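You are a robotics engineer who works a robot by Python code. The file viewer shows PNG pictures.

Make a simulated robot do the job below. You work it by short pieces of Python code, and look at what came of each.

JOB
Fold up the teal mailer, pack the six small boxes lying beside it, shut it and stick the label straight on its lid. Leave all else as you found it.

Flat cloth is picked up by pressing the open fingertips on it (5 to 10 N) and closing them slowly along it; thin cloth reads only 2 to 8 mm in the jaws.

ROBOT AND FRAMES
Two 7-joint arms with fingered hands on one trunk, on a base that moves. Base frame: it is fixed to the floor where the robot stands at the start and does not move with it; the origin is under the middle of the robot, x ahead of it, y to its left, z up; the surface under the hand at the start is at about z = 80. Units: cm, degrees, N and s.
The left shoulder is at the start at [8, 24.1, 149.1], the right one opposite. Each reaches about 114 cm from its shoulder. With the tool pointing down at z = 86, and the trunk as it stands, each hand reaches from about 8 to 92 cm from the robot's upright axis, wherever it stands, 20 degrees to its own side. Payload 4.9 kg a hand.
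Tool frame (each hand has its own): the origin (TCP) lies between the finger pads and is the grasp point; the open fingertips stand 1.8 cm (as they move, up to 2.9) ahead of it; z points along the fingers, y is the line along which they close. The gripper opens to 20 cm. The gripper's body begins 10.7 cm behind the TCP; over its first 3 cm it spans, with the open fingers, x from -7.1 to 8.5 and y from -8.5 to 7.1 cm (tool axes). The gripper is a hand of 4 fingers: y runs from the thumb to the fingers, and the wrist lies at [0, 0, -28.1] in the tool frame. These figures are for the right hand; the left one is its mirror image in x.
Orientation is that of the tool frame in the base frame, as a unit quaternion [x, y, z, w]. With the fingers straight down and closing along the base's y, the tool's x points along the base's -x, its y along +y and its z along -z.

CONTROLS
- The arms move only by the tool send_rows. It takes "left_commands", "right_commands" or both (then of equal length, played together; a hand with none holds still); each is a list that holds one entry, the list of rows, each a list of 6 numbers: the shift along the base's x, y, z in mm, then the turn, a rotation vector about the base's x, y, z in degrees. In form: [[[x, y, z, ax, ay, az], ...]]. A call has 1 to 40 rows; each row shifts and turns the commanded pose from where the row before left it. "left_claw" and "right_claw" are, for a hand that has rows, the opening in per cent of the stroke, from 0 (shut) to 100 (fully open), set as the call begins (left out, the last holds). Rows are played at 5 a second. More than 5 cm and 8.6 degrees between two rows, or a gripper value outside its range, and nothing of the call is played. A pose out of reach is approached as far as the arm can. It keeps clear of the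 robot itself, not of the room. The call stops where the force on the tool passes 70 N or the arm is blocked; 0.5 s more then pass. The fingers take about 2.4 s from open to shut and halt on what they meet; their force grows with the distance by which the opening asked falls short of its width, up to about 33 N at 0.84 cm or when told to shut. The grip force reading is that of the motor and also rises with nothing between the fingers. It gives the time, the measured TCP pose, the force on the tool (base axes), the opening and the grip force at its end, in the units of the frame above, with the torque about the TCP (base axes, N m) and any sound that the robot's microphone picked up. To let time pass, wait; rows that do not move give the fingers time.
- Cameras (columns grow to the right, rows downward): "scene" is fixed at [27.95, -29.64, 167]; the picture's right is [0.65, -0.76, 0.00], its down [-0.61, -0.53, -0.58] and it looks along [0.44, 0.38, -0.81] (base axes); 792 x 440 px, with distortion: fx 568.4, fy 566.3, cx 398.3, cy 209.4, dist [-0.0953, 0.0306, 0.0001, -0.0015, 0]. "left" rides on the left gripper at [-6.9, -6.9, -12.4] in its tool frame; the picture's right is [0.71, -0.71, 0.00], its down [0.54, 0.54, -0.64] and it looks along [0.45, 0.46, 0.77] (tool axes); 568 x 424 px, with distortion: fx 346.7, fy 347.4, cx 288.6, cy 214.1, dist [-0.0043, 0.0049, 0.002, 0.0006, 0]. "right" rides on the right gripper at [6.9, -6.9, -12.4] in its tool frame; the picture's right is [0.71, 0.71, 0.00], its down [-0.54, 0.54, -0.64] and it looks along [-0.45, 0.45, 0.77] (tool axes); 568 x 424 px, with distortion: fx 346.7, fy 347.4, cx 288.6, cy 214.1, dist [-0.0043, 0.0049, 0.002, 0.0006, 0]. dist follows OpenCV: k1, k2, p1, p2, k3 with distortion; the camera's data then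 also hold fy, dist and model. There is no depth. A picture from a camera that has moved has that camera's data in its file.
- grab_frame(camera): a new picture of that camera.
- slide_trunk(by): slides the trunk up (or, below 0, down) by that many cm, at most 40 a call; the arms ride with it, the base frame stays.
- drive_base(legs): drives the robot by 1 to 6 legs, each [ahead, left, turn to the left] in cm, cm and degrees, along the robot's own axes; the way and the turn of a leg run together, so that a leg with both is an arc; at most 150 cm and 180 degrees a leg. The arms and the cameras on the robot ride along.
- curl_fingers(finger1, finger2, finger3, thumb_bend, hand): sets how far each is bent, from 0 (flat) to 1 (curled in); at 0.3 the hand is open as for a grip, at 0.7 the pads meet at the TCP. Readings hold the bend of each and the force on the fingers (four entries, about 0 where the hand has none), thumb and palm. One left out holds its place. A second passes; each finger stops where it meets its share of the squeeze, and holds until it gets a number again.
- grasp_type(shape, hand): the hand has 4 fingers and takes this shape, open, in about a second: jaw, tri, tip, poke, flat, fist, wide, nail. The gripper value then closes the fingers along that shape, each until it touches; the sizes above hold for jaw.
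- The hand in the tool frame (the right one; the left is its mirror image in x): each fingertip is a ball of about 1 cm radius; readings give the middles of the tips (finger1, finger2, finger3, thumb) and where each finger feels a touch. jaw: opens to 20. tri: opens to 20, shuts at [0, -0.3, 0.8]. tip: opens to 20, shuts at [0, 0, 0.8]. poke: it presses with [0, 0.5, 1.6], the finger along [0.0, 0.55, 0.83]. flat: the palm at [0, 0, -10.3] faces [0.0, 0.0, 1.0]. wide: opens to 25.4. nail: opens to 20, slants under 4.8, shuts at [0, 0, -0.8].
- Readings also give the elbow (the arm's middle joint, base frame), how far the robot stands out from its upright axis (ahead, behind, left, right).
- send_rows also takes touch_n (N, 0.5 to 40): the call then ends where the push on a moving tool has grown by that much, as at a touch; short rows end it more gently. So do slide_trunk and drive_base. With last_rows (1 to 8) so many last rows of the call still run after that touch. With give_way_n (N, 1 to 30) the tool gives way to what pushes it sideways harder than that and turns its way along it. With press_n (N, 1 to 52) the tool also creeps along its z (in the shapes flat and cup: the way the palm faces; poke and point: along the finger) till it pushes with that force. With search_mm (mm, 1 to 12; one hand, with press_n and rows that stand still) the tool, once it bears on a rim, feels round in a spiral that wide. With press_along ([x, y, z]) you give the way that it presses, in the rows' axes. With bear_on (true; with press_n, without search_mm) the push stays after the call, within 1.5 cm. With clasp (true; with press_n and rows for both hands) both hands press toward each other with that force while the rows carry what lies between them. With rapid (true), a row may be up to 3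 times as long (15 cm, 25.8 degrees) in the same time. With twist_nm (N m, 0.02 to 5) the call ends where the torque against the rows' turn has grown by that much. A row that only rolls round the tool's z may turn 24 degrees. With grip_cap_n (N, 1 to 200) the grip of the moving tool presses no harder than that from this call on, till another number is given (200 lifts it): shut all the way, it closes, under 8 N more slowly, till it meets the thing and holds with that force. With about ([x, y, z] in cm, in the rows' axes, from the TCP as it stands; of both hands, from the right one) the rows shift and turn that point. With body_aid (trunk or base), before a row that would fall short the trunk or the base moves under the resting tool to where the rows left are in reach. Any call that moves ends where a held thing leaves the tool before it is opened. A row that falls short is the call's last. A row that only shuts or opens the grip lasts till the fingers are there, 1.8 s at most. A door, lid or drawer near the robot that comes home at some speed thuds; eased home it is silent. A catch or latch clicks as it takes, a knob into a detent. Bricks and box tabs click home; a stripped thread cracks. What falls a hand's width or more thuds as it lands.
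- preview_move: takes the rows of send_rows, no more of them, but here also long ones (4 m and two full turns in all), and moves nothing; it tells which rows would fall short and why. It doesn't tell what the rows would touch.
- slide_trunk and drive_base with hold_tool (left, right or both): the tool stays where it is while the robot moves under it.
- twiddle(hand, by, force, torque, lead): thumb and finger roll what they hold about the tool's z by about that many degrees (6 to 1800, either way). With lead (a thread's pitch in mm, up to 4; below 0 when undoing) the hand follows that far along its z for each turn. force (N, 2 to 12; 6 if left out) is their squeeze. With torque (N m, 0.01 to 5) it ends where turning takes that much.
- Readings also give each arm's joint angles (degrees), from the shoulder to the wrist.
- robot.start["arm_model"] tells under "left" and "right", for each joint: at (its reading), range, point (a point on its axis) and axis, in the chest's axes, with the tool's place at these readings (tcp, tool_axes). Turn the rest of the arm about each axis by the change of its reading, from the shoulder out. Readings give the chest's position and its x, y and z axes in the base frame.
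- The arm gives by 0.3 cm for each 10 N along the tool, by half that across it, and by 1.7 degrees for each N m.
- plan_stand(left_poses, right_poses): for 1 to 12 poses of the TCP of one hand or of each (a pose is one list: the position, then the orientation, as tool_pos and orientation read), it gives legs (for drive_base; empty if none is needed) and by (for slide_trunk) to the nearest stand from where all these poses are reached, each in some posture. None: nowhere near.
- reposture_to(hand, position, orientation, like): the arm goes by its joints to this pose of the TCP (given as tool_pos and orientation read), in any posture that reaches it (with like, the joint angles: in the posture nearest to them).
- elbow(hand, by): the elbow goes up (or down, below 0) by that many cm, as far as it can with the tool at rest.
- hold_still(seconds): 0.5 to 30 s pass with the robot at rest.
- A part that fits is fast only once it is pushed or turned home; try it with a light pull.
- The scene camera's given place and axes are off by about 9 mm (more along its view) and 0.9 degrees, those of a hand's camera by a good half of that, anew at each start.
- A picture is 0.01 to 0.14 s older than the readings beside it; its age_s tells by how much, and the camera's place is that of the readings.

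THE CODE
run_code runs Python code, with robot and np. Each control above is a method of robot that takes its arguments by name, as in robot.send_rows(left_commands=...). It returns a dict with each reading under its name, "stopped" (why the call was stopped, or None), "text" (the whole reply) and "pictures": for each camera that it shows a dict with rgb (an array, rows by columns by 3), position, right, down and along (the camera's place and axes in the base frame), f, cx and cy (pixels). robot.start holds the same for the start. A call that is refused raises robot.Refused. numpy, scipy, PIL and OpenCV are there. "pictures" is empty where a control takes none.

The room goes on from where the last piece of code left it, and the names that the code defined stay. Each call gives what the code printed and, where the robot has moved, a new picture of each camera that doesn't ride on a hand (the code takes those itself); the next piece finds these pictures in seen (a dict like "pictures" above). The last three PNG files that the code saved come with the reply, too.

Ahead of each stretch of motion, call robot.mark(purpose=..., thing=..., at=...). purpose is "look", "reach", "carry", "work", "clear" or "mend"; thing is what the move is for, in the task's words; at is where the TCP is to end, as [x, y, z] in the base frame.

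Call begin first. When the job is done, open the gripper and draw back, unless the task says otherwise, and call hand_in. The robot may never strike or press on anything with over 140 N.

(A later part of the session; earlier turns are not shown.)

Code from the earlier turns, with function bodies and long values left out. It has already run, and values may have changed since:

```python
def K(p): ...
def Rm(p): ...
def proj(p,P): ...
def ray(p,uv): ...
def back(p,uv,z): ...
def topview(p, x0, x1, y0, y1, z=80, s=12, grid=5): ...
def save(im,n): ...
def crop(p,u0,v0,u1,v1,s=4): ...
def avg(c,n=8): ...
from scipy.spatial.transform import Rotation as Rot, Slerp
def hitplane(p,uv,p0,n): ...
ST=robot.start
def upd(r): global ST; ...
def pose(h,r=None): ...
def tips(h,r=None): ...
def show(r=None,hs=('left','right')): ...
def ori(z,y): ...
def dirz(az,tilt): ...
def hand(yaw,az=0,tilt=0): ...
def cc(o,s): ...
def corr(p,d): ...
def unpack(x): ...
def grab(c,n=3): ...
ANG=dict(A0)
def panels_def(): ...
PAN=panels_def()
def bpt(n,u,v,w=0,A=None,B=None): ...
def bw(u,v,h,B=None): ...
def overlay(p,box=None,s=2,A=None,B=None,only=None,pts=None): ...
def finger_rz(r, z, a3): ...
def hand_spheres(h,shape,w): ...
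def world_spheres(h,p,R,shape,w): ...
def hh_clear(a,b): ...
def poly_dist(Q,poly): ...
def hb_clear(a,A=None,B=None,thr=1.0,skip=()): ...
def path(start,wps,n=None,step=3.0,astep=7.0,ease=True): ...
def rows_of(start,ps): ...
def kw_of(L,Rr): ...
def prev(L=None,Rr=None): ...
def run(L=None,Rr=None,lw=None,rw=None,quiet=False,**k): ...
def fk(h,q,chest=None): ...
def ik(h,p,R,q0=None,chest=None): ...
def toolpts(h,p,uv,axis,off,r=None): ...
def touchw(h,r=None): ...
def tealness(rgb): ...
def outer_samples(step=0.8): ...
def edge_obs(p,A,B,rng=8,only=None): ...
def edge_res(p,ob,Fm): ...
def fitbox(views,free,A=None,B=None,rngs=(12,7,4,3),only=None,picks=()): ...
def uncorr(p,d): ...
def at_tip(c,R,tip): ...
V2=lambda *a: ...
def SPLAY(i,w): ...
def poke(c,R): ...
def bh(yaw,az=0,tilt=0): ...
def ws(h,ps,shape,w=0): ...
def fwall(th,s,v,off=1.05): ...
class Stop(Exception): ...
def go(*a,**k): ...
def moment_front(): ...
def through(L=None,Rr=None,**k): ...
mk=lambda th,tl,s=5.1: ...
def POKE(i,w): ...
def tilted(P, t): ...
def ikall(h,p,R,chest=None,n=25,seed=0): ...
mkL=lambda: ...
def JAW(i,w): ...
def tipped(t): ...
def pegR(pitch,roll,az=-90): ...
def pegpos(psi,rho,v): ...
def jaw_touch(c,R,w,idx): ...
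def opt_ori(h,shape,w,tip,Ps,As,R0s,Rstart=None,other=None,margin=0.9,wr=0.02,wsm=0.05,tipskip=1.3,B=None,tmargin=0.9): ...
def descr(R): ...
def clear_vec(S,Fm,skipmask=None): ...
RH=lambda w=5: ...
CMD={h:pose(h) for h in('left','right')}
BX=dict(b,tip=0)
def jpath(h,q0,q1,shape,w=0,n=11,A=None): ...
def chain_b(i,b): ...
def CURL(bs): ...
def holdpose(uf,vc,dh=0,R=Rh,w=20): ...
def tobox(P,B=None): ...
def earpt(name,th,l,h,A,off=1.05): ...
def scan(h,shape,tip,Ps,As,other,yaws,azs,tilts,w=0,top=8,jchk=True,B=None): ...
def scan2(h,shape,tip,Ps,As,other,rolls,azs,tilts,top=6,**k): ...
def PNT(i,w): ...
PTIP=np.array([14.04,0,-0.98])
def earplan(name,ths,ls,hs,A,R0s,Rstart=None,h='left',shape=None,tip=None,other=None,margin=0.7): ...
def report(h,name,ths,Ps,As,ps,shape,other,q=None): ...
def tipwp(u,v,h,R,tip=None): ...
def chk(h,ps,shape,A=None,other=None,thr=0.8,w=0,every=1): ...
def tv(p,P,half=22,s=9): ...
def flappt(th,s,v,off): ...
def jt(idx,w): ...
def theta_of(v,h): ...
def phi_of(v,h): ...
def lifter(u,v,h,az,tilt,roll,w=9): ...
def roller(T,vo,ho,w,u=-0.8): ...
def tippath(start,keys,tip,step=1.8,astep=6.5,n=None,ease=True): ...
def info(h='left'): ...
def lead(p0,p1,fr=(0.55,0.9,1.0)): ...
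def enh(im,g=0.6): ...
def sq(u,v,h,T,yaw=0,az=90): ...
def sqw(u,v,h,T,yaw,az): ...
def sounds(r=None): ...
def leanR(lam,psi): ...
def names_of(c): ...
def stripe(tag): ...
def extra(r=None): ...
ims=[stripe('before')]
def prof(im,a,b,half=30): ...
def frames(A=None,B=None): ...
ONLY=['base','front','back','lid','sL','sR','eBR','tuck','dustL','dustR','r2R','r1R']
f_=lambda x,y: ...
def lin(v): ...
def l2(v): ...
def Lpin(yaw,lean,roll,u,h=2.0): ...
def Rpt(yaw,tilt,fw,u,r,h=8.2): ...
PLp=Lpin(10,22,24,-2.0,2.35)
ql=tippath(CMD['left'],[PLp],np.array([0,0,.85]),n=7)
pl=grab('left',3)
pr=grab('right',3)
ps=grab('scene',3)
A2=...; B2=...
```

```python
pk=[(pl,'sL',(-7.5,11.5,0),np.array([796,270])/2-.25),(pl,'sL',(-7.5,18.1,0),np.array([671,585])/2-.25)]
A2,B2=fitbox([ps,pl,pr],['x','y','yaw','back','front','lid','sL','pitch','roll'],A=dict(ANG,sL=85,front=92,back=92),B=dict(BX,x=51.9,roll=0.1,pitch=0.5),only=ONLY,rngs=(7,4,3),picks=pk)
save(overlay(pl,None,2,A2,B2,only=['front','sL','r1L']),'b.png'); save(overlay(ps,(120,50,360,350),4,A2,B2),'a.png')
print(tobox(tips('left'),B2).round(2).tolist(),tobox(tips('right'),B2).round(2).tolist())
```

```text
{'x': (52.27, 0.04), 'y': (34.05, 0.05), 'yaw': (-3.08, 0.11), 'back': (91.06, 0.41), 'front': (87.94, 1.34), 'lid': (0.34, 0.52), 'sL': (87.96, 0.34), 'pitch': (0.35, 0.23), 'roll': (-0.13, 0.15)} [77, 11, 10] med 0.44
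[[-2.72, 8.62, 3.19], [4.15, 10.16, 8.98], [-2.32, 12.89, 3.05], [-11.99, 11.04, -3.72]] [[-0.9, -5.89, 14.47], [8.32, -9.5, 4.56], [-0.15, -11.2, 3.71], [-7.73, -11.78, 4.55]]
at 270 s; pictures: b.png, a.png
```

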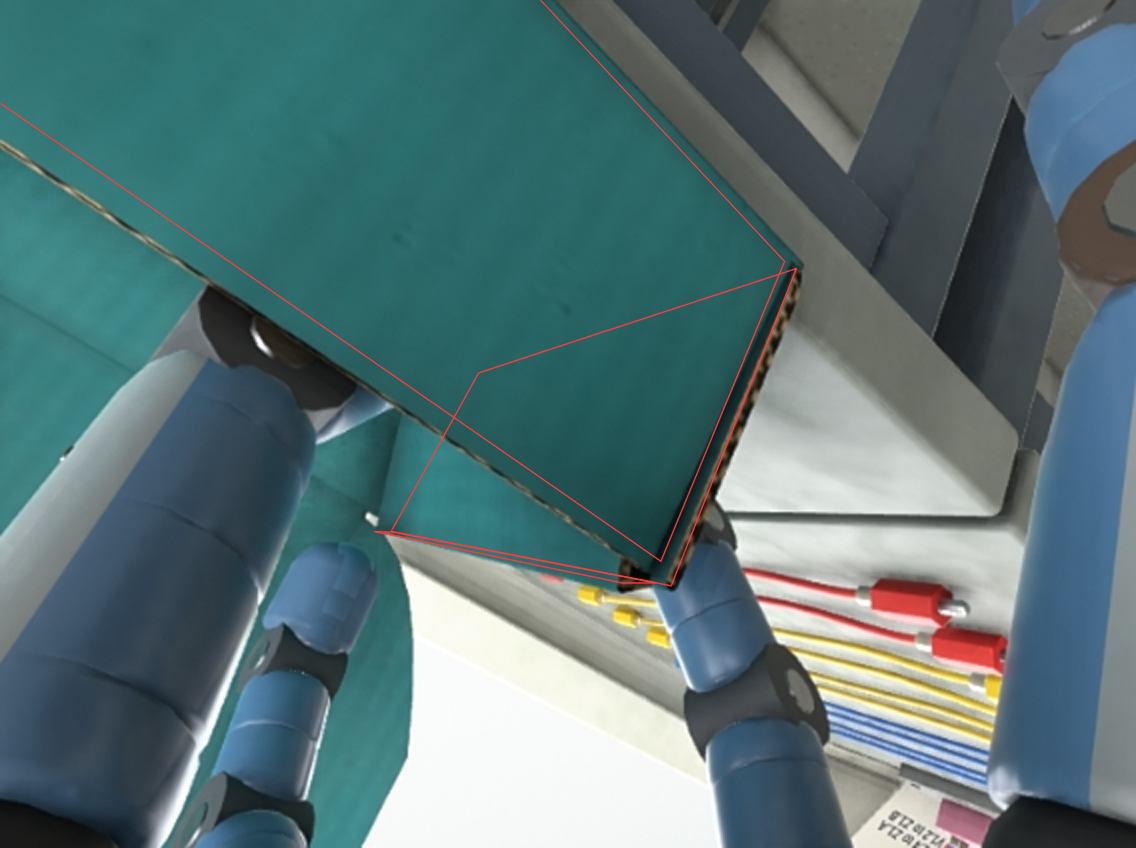

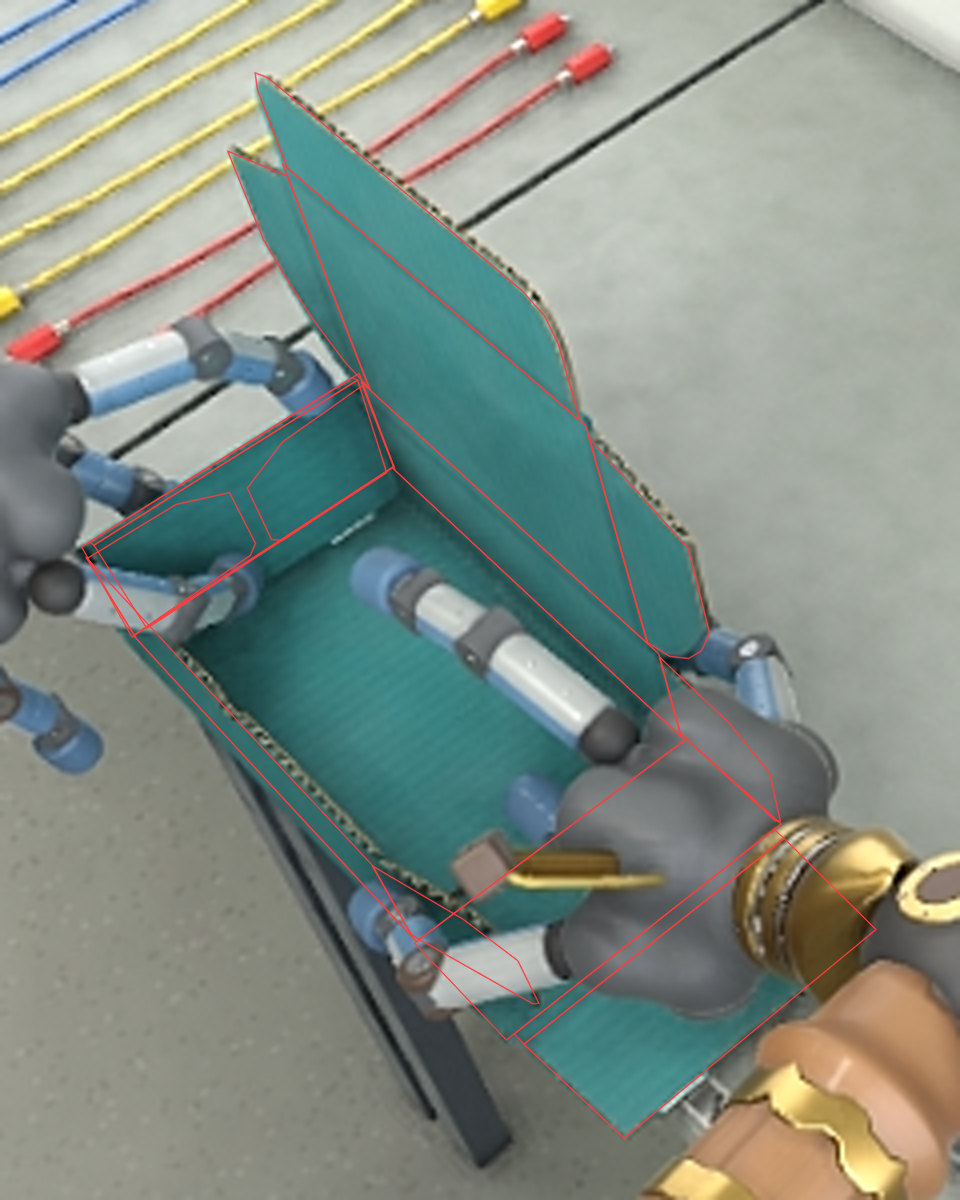

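```python
BX.update(x=B2['x'],y=B2['y'],yaw=B2['yaw'],roll=0,pitch=0); BX['y']-=0.15
PLp=Lpin(10,22,24,-2.0,2.55)
ql=tippath(CMD['left'],[Lpin(10,36,19,-2.3,3.3),PLp],np.array([0,0,.85]),n=8)
for k,s in enumerate(ql): print(k,hb_clear(ws('left',s,CURL([.67,.38,.65,.3])),thr=.3,skip=('f1.2','f3.2')))
robot.mark(purpose='work',thing='left inner wall of the mailer (tabs)',at=[float(x) for x in PLp[0]])
through(ql); info()
upd(robot.curl_fingers(finger1=0.75,finger3=0.72,hand='left')); info(); extra(); print(ST['left_fingertips'],ST['left_touch'])
ims.append(stripe('low pinch')); save(np.hstack(ims[-2:]),'c.png')
pl=grab('left',3); save(enh(crop(pl,0,0,568,424,2),0.8),'b.png')
```

```text
0 {}
1 {}
2 {}
3 {}
4 {}
5 {}
6 {}
7 {}
t 272.4 stopped: None
left pos [50.15 45.52 82.5 ] z [ 0.33 -0.41 -0.85] y [0.94 0.24 0.24] F [-1.3, -0.3, 6.2] w 10.07 fingers ff [1.3, 0.0, 6.1, 0.0, 0.0, 0.0]
   q [58.4, 68.8, -137.5, 111.7, 23.6, -32.7, 102.6] elb [28.88, 88.86, 130.1] tips [[50.8, 43.11, 82.96], [58.95, 47.55, 84.47], [50.75, 47.04, 80.82], [39.79, 42.43, 79.06]]
  + left_touch [[-1.59, 0.21, 0.73], None, [1.92, -0.02, 2.05], None]
  + right_touch [None, [0.0, 8.05, 0.94], None, [-0.05, -6.92, 0.82]]
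  + left joints allow a turn about the tool's z of [310.0, -130.0]
272.4 stop None w 10.07 F [-1.3, -0.3, 6.2] ff [1.3, 0.0, 6.1, 0.0, 0.0, 0.0] tips [[-1.96, 9.12, 2.91], [5.93, 13.99, 4.42], [-2.22, 13.04, 0.77], [-12.92, 7.85, -0.99]] | other [0.8, 1.1, -0.1] [0.1, 12.8, 0.0, 0.0, 11.7, 0.0]
273.8 stop None w 9.24 F [3.0, 1.4, 5.3] ff [8.7, 0.1, 15.3, 0.0, 0.0, 0.0] tips [[-2.65, 10.18, 2.45], [6.16, 14.1, 4.62], [-2.65, 12.47, 1.03], [-12.68, 7.96, -0.83]] | other [0.0, -0.7, 1.0] [0.0, 11.9, 0.0, 0.0, 12.9, 0.0]
   extra: []
[[-1.13, -0.6, 0.66], [-0.09, 9.23, 0.37], [1.52, -0.27, 0.99], [0.01, -11.32, 0.81]] [[-0.49, -0.42, 0.37], None, [1.13, -0.52, 1.65], None]
at 274 s; pictures: scene, c.png, b.png
```

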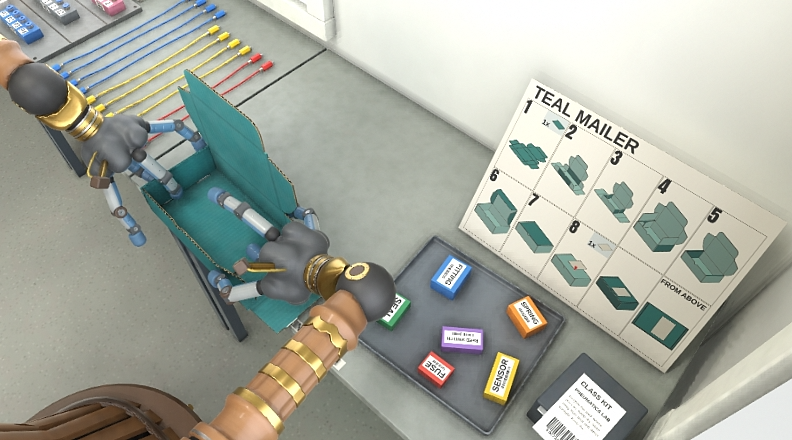

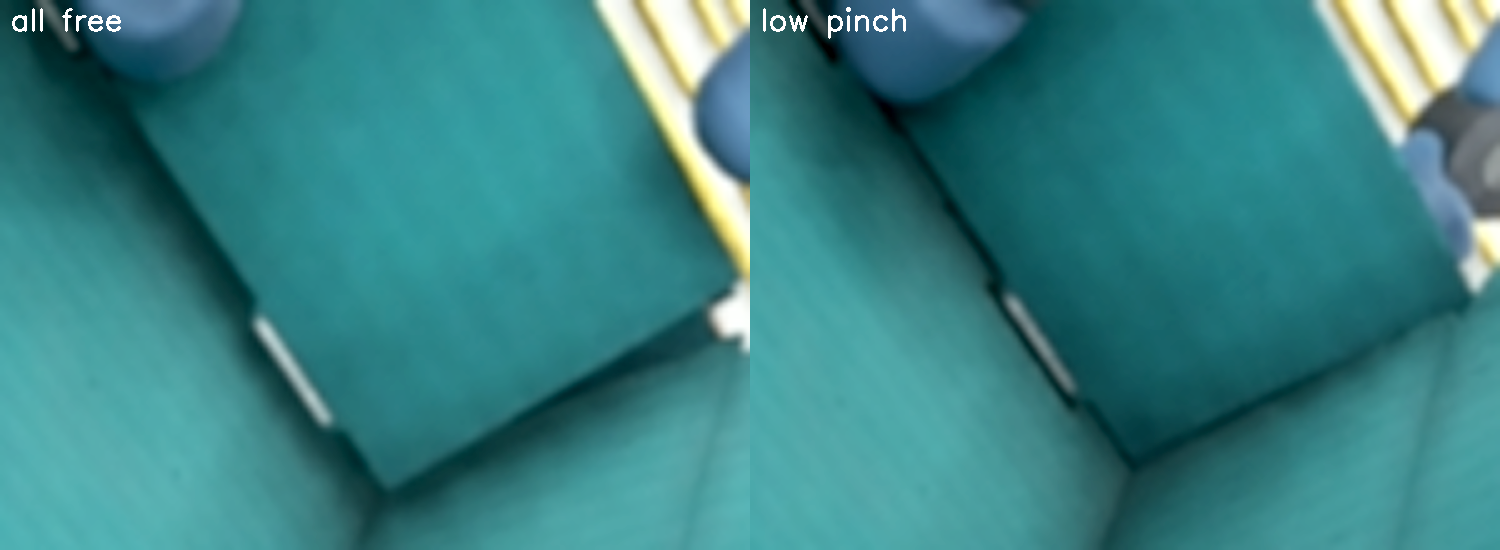

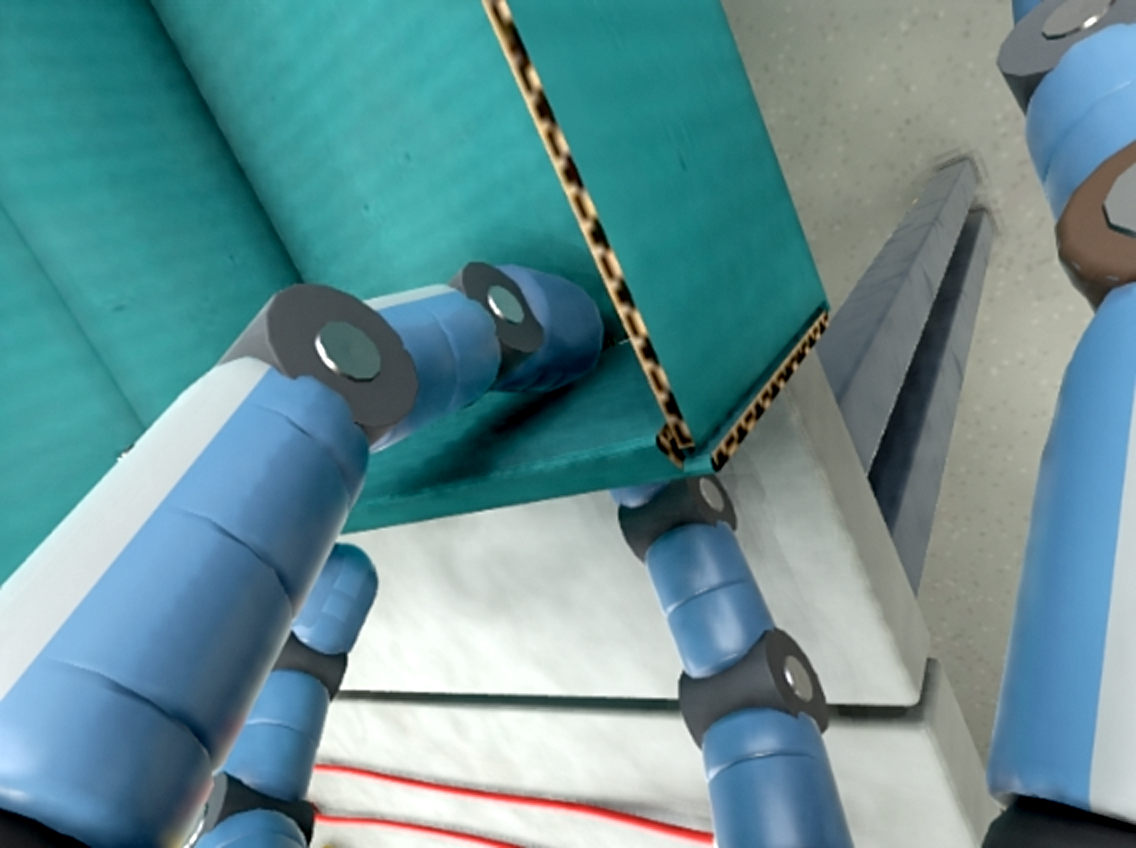

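```python
pl=grab('left',8); pr=grab('right',3); ps=grab('scene',3)
save(enh(crop(pl,280,140,380,250,10),0.55),'a.png')
pk=[(pl,'sL',(-7.5,11.5,0),np.array([826,315])/2-.25),(pl,'sL',(-7.5,18.1,0),np.array([717,467])/2-.25)]
A2,B2=fitbox([ps,pl,pr],['x','y','yaw','back','front','lid','sL'],A=dict(ANG,sL=90,front=92,back=92),B=dict(BX),only=ONLY,rngs=(10,7,4,3),picks=pk)
save(overlay(pl,None,2,A2,B2,only=['front','sL','r1L','r2L']),'b.png')
print(tobox(tips('left'),B2).round(2).tolist(),tobox(tips('right'),B2).round(2).tolist())
```

```text
{'x': (52.24, 0.01), 'y': (34.29, 0.03), 'yaw': (-2.63, 0.05), 'back': (89.18, 0.36), 'front': (92.57, 0.27), 'lid': (2.09, 0.48), 'sL': (90.65, 0.25)} [77, 3, 15] med 0.32
[[-2.53, 9.82, 2.45], [6.32, 13.66, 4.62], [-2.51, 12.11, 1.03], [-12.57, 7.68, -0.83]] [[-1.1, -6.11, 14.6], [8.15, -9.72, 4.77], [-0.36, -11.41, 3.84], [-7.96, -12.02, 4.81]]
at 274 s; pictures: a.png, b.png
```

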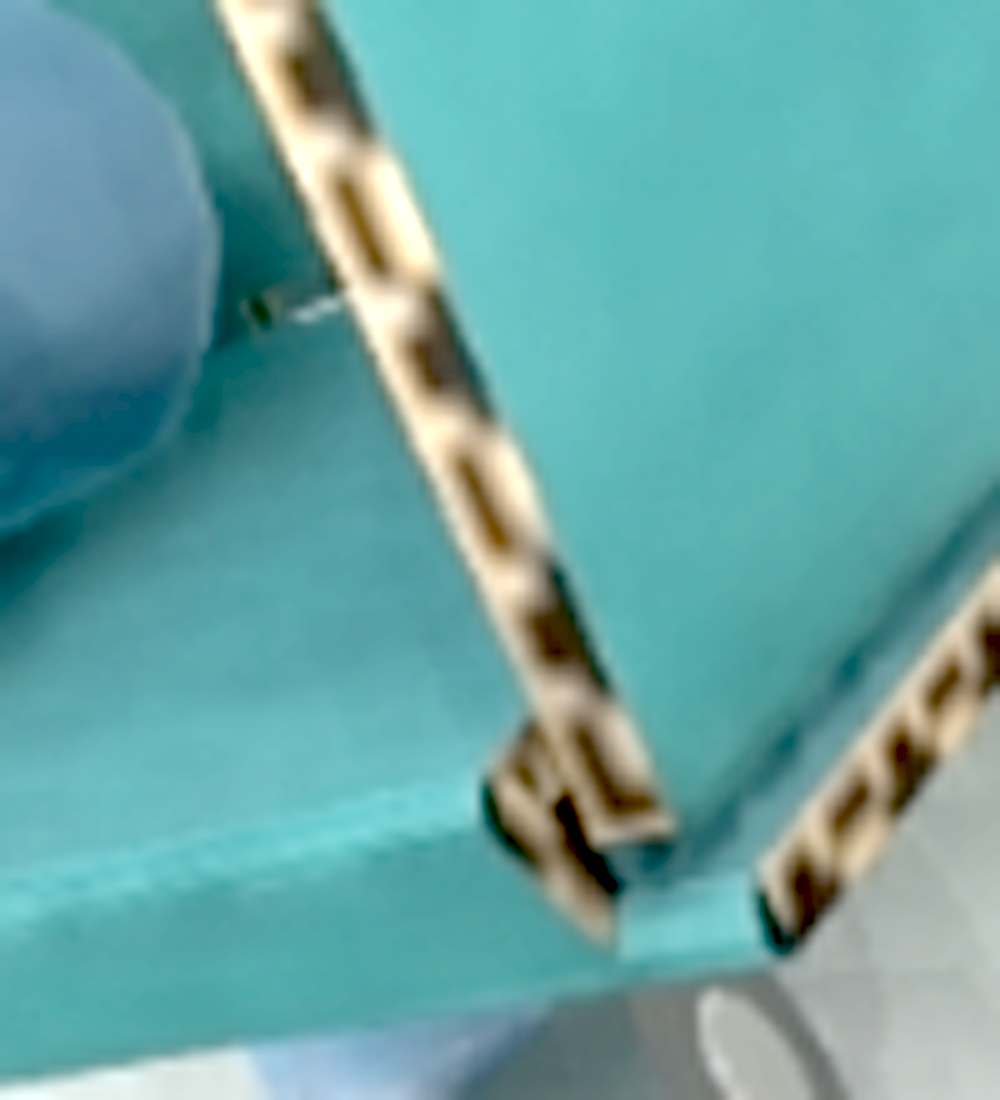

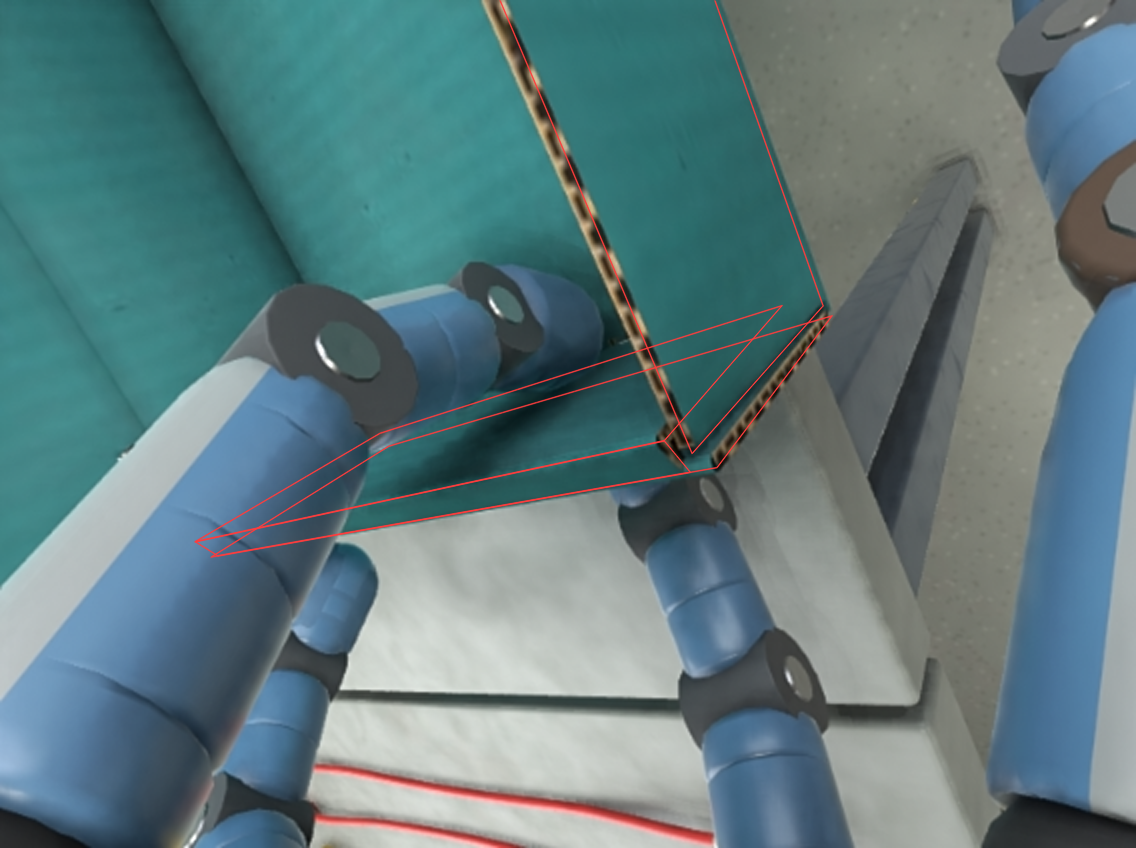

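```python
BX.update(x=B2['x'],y=B2['y'],yaw=B2['yaw'])
SL=ws('left',pose('left'),CURL([.695,.37,.68,.29]))
p_,R_=CMD['right']
PR1=(p_-R_.apply([0,0,8.5])+[-0.6,0,0.3],R_)
qa=path(CMD['right'],[PR1],step=2.6)
for s in qa: print('out',hb_clear(ws('right',s,CURL([.3,.37,.7,.36])),thr=.5))
PR2=Rpt(-17,-14,0,2.3,11,h=9.3)
K1=(bw(-1.5,-14.5,14.5),bh(-5,90,40)); K2=(bw(-1.2,-6.5,13.8),bh(-12,85,10))
qb=path(PR1,[K1,K2,PR2],step=3.0,astep=7)
for k,s in enumerate(qb):
    b=min(.68,.56+.04*k); S=ws('right',s,CURL([.3,b,.7,b])); print(k,tobox(s[0]).round(1),hb_clear(S,thr=.9),hh_clear(S,SL))
prev(Rr=qa+qb)
```

```text
out {'back:f2.2': 0.21, 'eBR:f2.2': 0.22}
out {'eBR:f2.2': 0.31}
out {}
out {}
out {}
0 [ -0.3 -18.9  10.2] {} (np.float64(21.59), 'f1.2', 'cam')
1 [ -0.8 -17.9  11.9] {} (np.float64(20.18), 'f1.2', 'cam')
2 [ -1.1 -16.8  13.3] {} (np.float64(18.82), 'f1.2', 'cam')
3 [ -1.4 -15.6  14.2] {} (np.float64(17.47), 'f1.2', 'cam')
4 [ -1.5 -14.4  14.5] {} (np.float64(15.67), 'f1.2', 'body')
5 [ -1.5 -13.   14.5] {} (np.float64(13.73), 'f1.2', 'body')
6 [ -1.5 -11.5  14.3] {} (np.float64(11.83), 'f1.2', 'f1.0')
7 [-1.4 -9.9 14.2] {} (np.float64(9.84), 'f1.2', 'f1.0')
8 [-1.3 -8.3 14. ] {} (np.float64(8.0), 'f1.2', 'f1.0')
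9 [-1.2 -6.6 13.8] {} (np.float64(6.34), 'f1.2', 'f1.0')
10 [-1.1 -5.  13.6] {} (np.float64(4.97), 'f1.2', 'f1.0')
11 [-1.1 -3.2 13.3] {} (np.float64(3.9), 'f1.2', 'f1.0')
12 [-1.  -1.5 13. ] {} (np.float64(3.4), 'f1.2', 'f1.0')
13 [-0.9 -0.  12.8] {} (np.float64(2.72), 'cam', 'body')
14 [-0.9  0.7 12.6] {} (np.float64(1.57), 'cam', 'body')
every row is in reach
right fingertips at the last pose, as now bent (base frame): [[55.2, 45.0, 89.2], [59.7, 32.1, 92.4], [51.1, 34.0, 92.1], [44.3, 37.5, 91.3]]
at 274 s; pictures: scene
```

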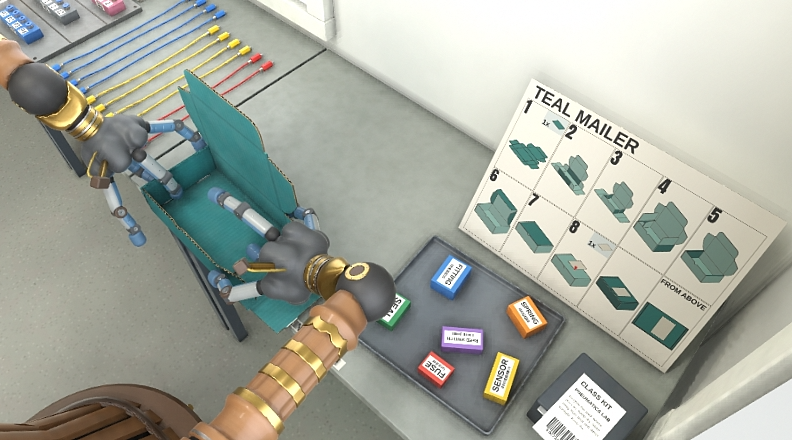

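```python
PR1=(p_-R_.apply([0,0,8.5])+[-0.1,0,0.3],R_)
qa=path(CMD['right'],[PR1],step=2.8)
robot.mark(purpose='reach',thing='rim of the left wall of the mailer',at=[float(x) for x in PR2[0]])
upd(robot.curl_fingers(finger2=0.35,thumb_bend=0.37,hand='right')); info(); extra()
through(Rr=qa); info()
upd(robot.curl_fingers(finger2=0.68,thumb_bend=0.68,hand='right')); print(ST['right_bend'])
pl=grab('left',4); pr=grab('right',3); ps=grab('scene',3)
A2,B2=fitbox([ps,pl,pr],['x','y','yaw','back','front','lid','sL','eFR','eBR'],A=dict(A2,front=90),B=dict(BX),only=ONLY+['eFR'],rngs=(10,7,4,3))
save(enh(crop(pl,280,140,380,250,10),0.55),'a.png'); save(overlay(pr,None,2,A2,B2),'c.png')
```

```text
274.7 stop None w 9.17 F [2.6, 0.8, 6.9] ff [8.4, 0.1, 15.5, 0.0, 0.0, 0.1] tips [[-2.65, 9.85, 2.39], [6.3, 13.65, 4.62], [-2.53, 12.09, 1.03], [-12.59, 7.67, -0.83]] | other [0.5, 0.3, -0.3] [0.0, 0.0, 0.0, 0.1, 0.2, 0.1]
   extra: []
t 276.2 stopped: None
right pos [51.9  15.05 89.12] z [-0.06  0.89 -0.44] y [ 1.    0.07 -0.  ] F [0.0, 0.1, 0.8] w 12.91 fingers ff [0.0, 0.0, 0.1, 0.0, 0.0, 0.0]
   q [80.1, 24.0, -84.4, 83.0, 87.6, -90.2, -4.7] elb [12.62, -10.09, 108.47] tips [[51.48, 20.61, 98.62], [61.59, 16.56, 88.81], [51.91, 15.28, 87.86], [42.46, 15.03, 88.81]]
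  + left_touch [[-0.32, -0.53, 0.39], None, [1.29, -0.64, 1.71], None]
  + right joints allow a turn about the tool's z of [170.0, -160.0]
276.2 stop None w 9.06 F [1.4, 1.0, 4.8] ff [7.5, 0.1, 14.5, 0.0, 0.0, 0.0] tips [[-2.81, 9.81, 2.42], [6.27, 13.62, 4.63], [-2.37, 12.2, 0.97], [-12.63, 7.66, -0.82]] | other [0.0, 0.1, 0.8] [0.0, 0.0, 0.1, 0.0, 0.0, 0.0]
[0.3, 0.51, 0.7, 0.68]
{'x': (50.46, 0.13), 'y': (34.36, 0.07), 'yaw': (-14.23, 0.18), 'back': (95.26, 1.42), 'front': (88.38, 1.27), 'lid': (-4.41, 1.59), 'sL': (23.64, 3.52), 'eFR': (-28.38, 37.67), 'eBR': (0.0, 100.0)} [71, 8, 5] med 0.43
at 277 s; pictures: scene, a.png, c.png
```

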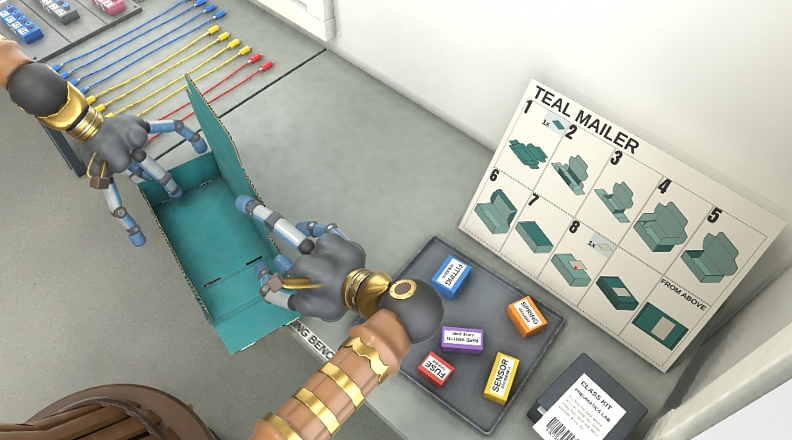

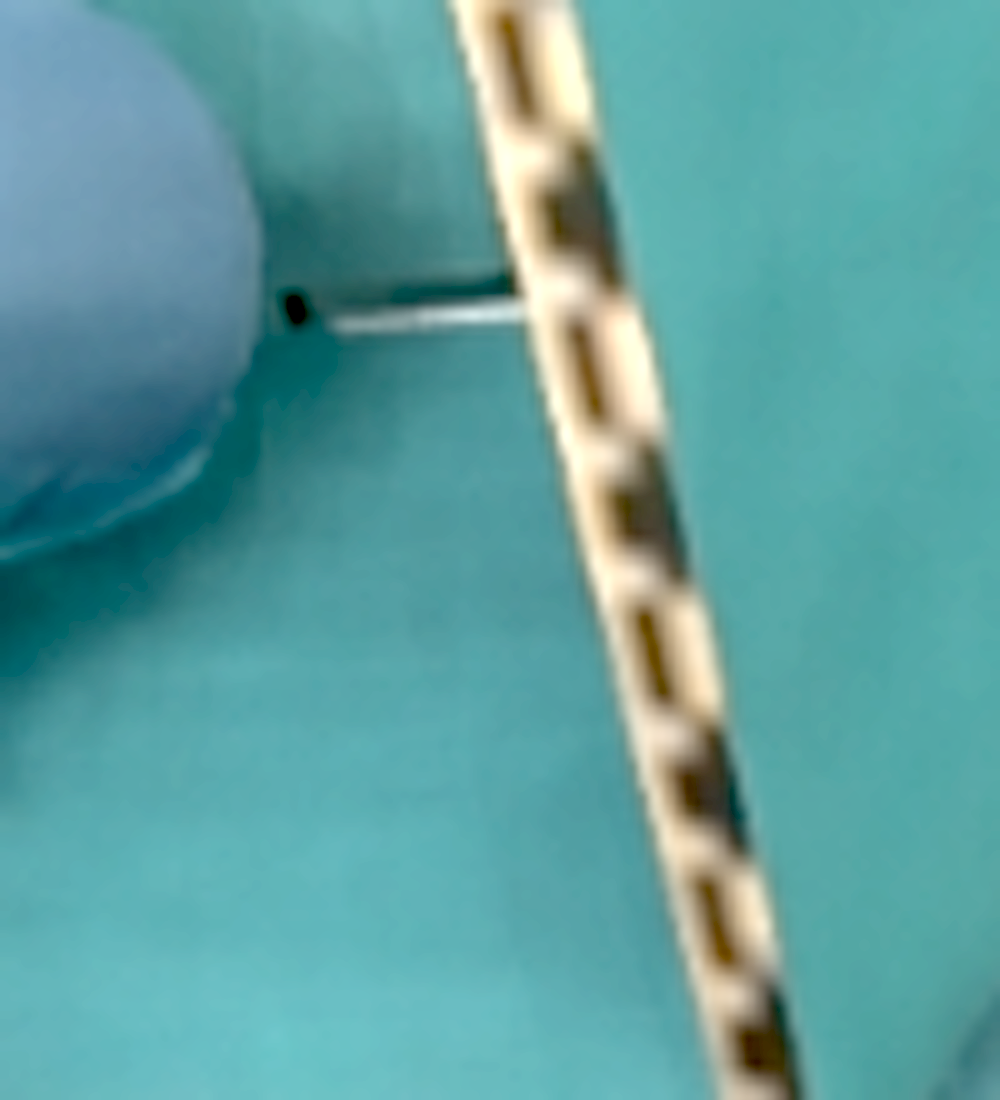

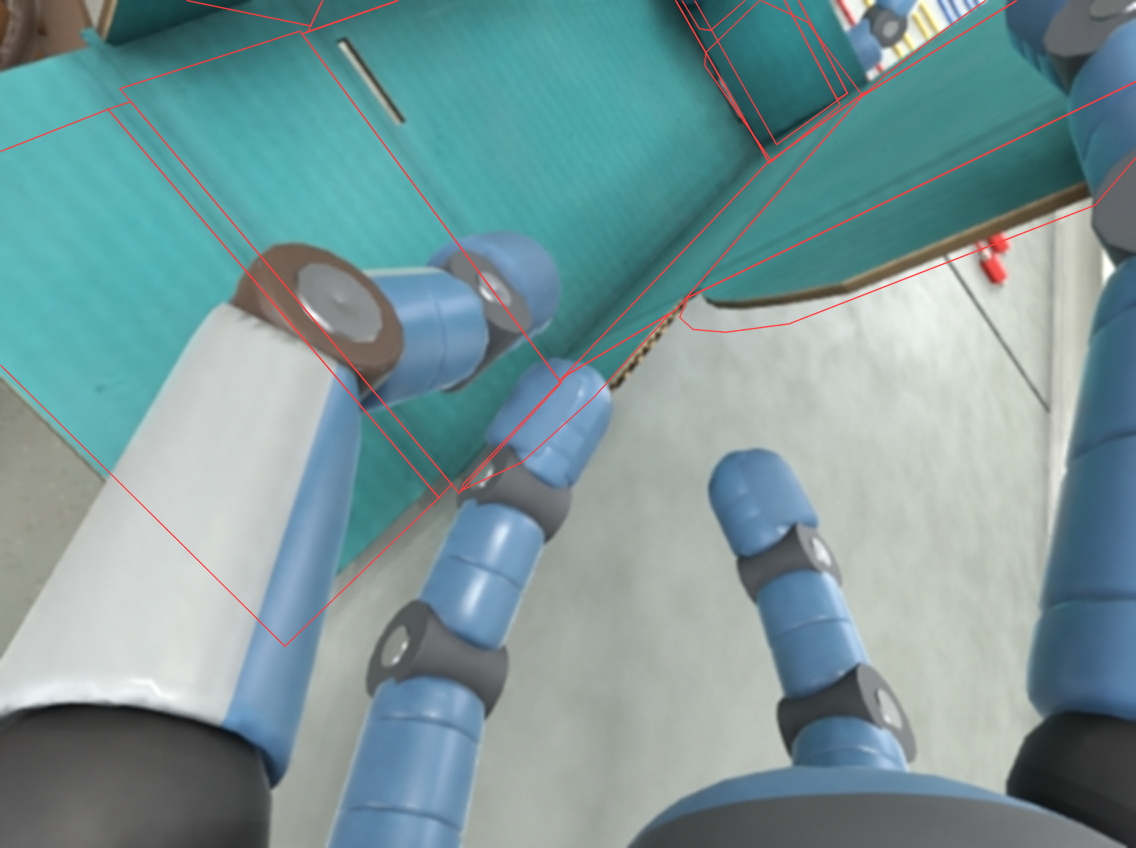

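```python
pl=grab('left',5); pr=grab('right',4); ps=grab('scene',4)
save(enh(crop(pl,0,0,568,424,2),0.8),'b.png')
A2,B2=fitbox([ps,pl,pr],['x','y','yaw','back','front','lid','sR'],A=dict(ANG,front=90,back=90,lid=0,sL=90,eFR=0),B=dict(BX,x=50.4,y=34.4,yaw=-14.5),only=ONLY,rngs=(12,7,4,3))
save(overlay(pl,None,2,A2,B2,only=['front','sL','r1L','r2L']),'b.png'); save(overlay(ps,(120,50,360,370),4,A2,B2),'a.png')
print(tobox(tips('left'),B2).round(2).tolist(),tobox(tips('right'),B2).round(2).tolist()); print(ST['left_fingertips'],ST['left_touch'],ST['left_finger forces'],ST['right_finger forces'])
```

```text
{'x': (50.12, 0.05), 'y': (34.17, 0.06), 'yaw': (-15.15, 0.08), 'back': (95.56, 0.49), 'front': (90.58, 0.42), 'lid': (-5.61, 0.66), 'sR': (4.26, 0.72)} [87, 4, 22] med 0.64
[[-2.85, 9.64, 2.42], [5.19, 15.32, 4.63], [-2.91, 12.05, 0.98], [-11.97, 5.41, -0.82]] [[4.87, -12.73, 18.57], [11.41, -14.88, 8.38], [6.68, -17.77, 7.81], [4.59, -17.77, 8.6]]
[[-1.05, -0.82, 0.6], [-0.09, 9.23, 0.37], [1.61, -0.06, 1.07], [0.01, -11.32, 0.81]] [[-0.44, -0.48, 0.46], None, [1.26, -0.65, 1.7], None] [7.5, 0.0, 14.5, 0.0, 0.0, 0.0] [0.1, 0.1, 0.1, 0.0, 0.0, 0.1]
at 277 s; pictures: b.png, a.png
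```

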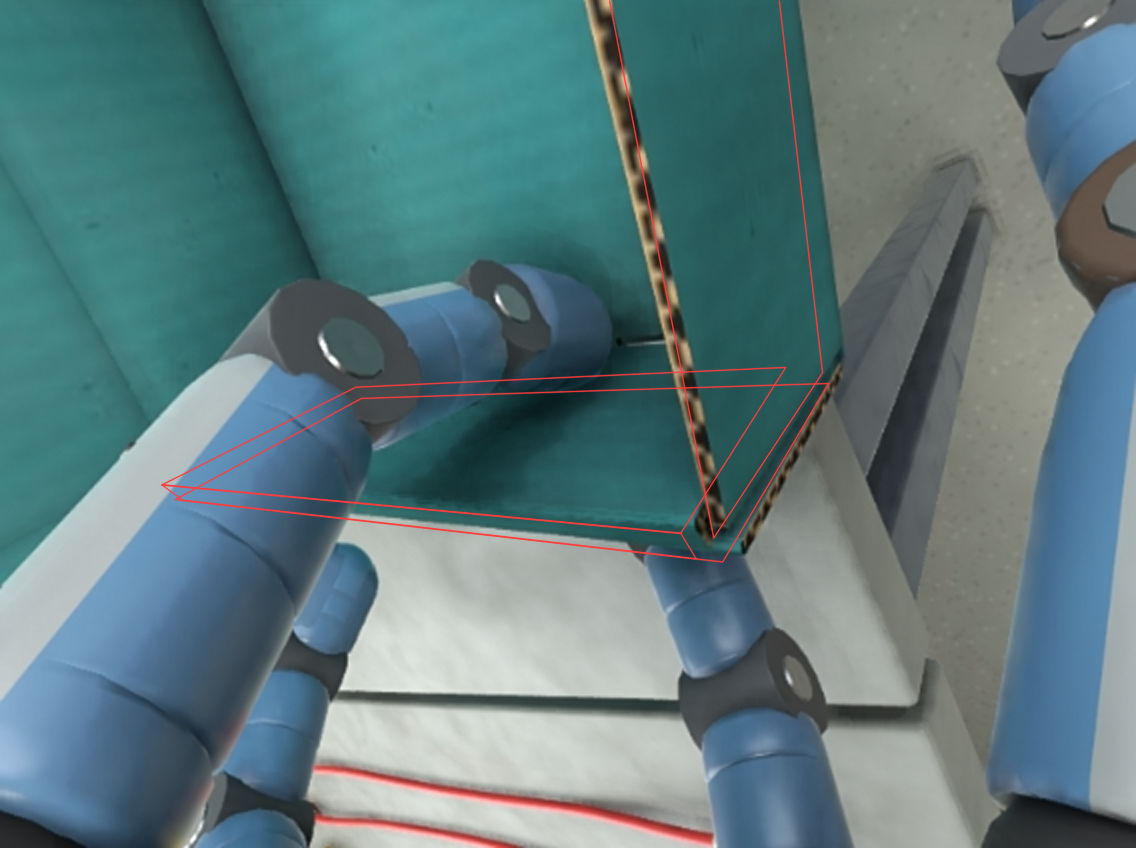

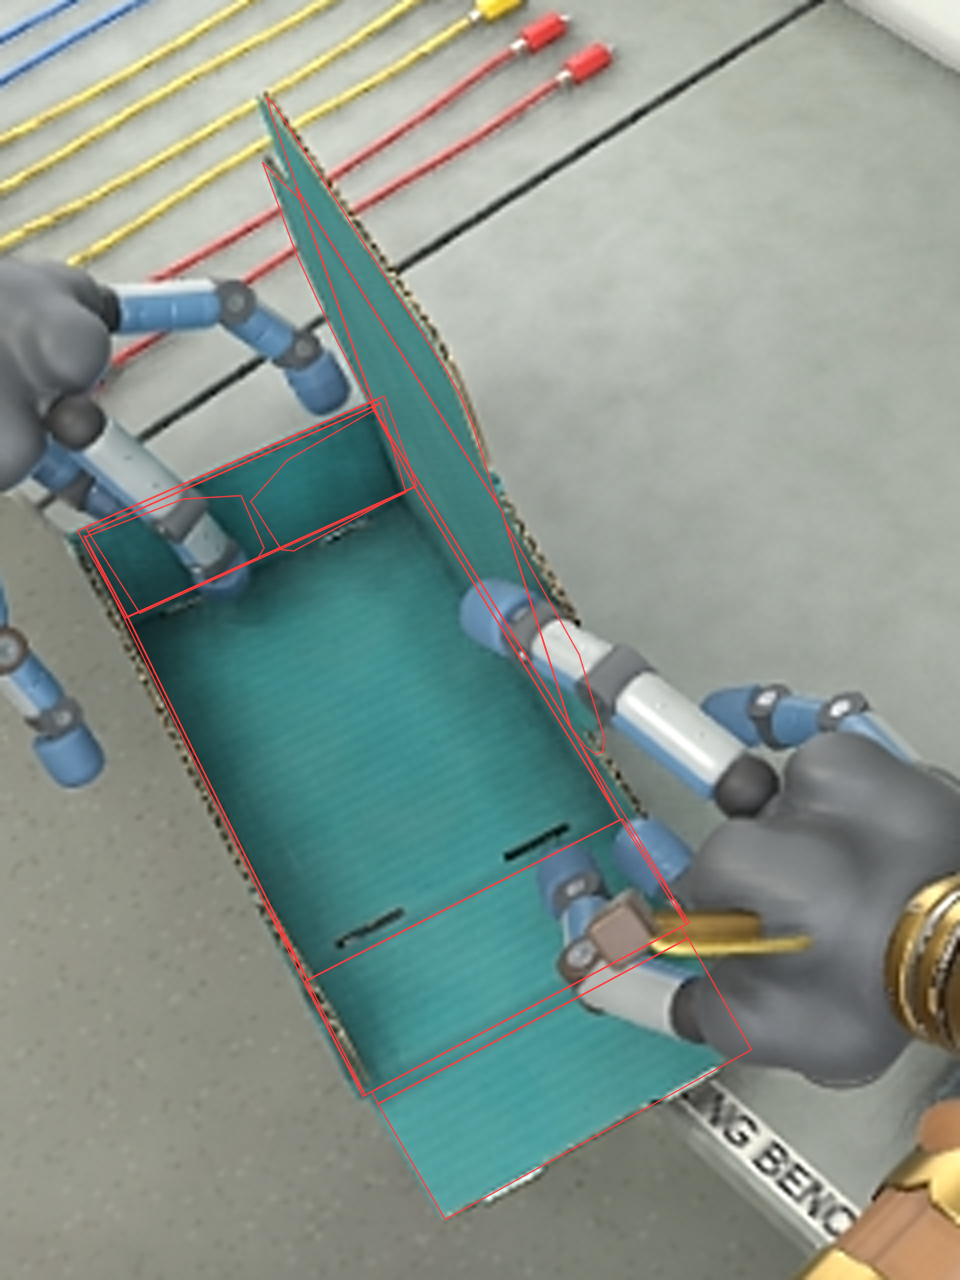

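```python
r=robot.grab_frame(camera='right'); print({k:r[k] for k in r if k in('clock','right_bend','right_fingertips','right_finger forces','left_finger forces','left_fingertips')})
pk=[(pl,'sL',(-7.5,11.5,0),np.array([841,365])/2-.25),(pl,'sL',(-7.5,18.1,0),np.array([746,549])/2-.25)]
A2,B2=fitbox([ps,pl,pr],['x','y','yaw','roll','pitch','back','front','lid','sR','sL'],A=dict(ANG,front=90,back=90,lid=0,sL=90,eFR=0),B=dict(BX,x=50.1,y=34.2,yaw=-15,roll=2,pitch=0.1),only=ONLY,rngs=(12,7,4,3),picks=pk)
save(overlay(pl,None,2,A2,B2,only=['front','sL','r1L','r2L']),'b.png'); save(overlay(ps,(120,50,360,370),4,A2,B2),'a.png'); save(overlay(pr,None,2,A2,B2),'c.png')
print(tobox(tips('left'),B2).round(2).tolist())
```

```text
{}
{'x': (49.88, 0.03), 'y': (34.06, 0.05), 'yaw': (-14.93, 0.06), 'roll': (2.88, 0.11), 'pitch': (-0.62, 0.14), 'back': (91.92, 0.27), 'front': (92.55, 0.2), 'lid': (-2.08, 0.38), 'sR': (-0.81, 0.54), 'sL': (92.34, 0.44)} [65, 4, 30] med 0.39
[[-2.62, 9.83, 2.42], [5.45, 15.48, 4.63], [-2.66, 12.24, 0.98], [-11.74, 5.63, -0.82]]
at 277 s; pictures: b.png, a.png, c.png
```

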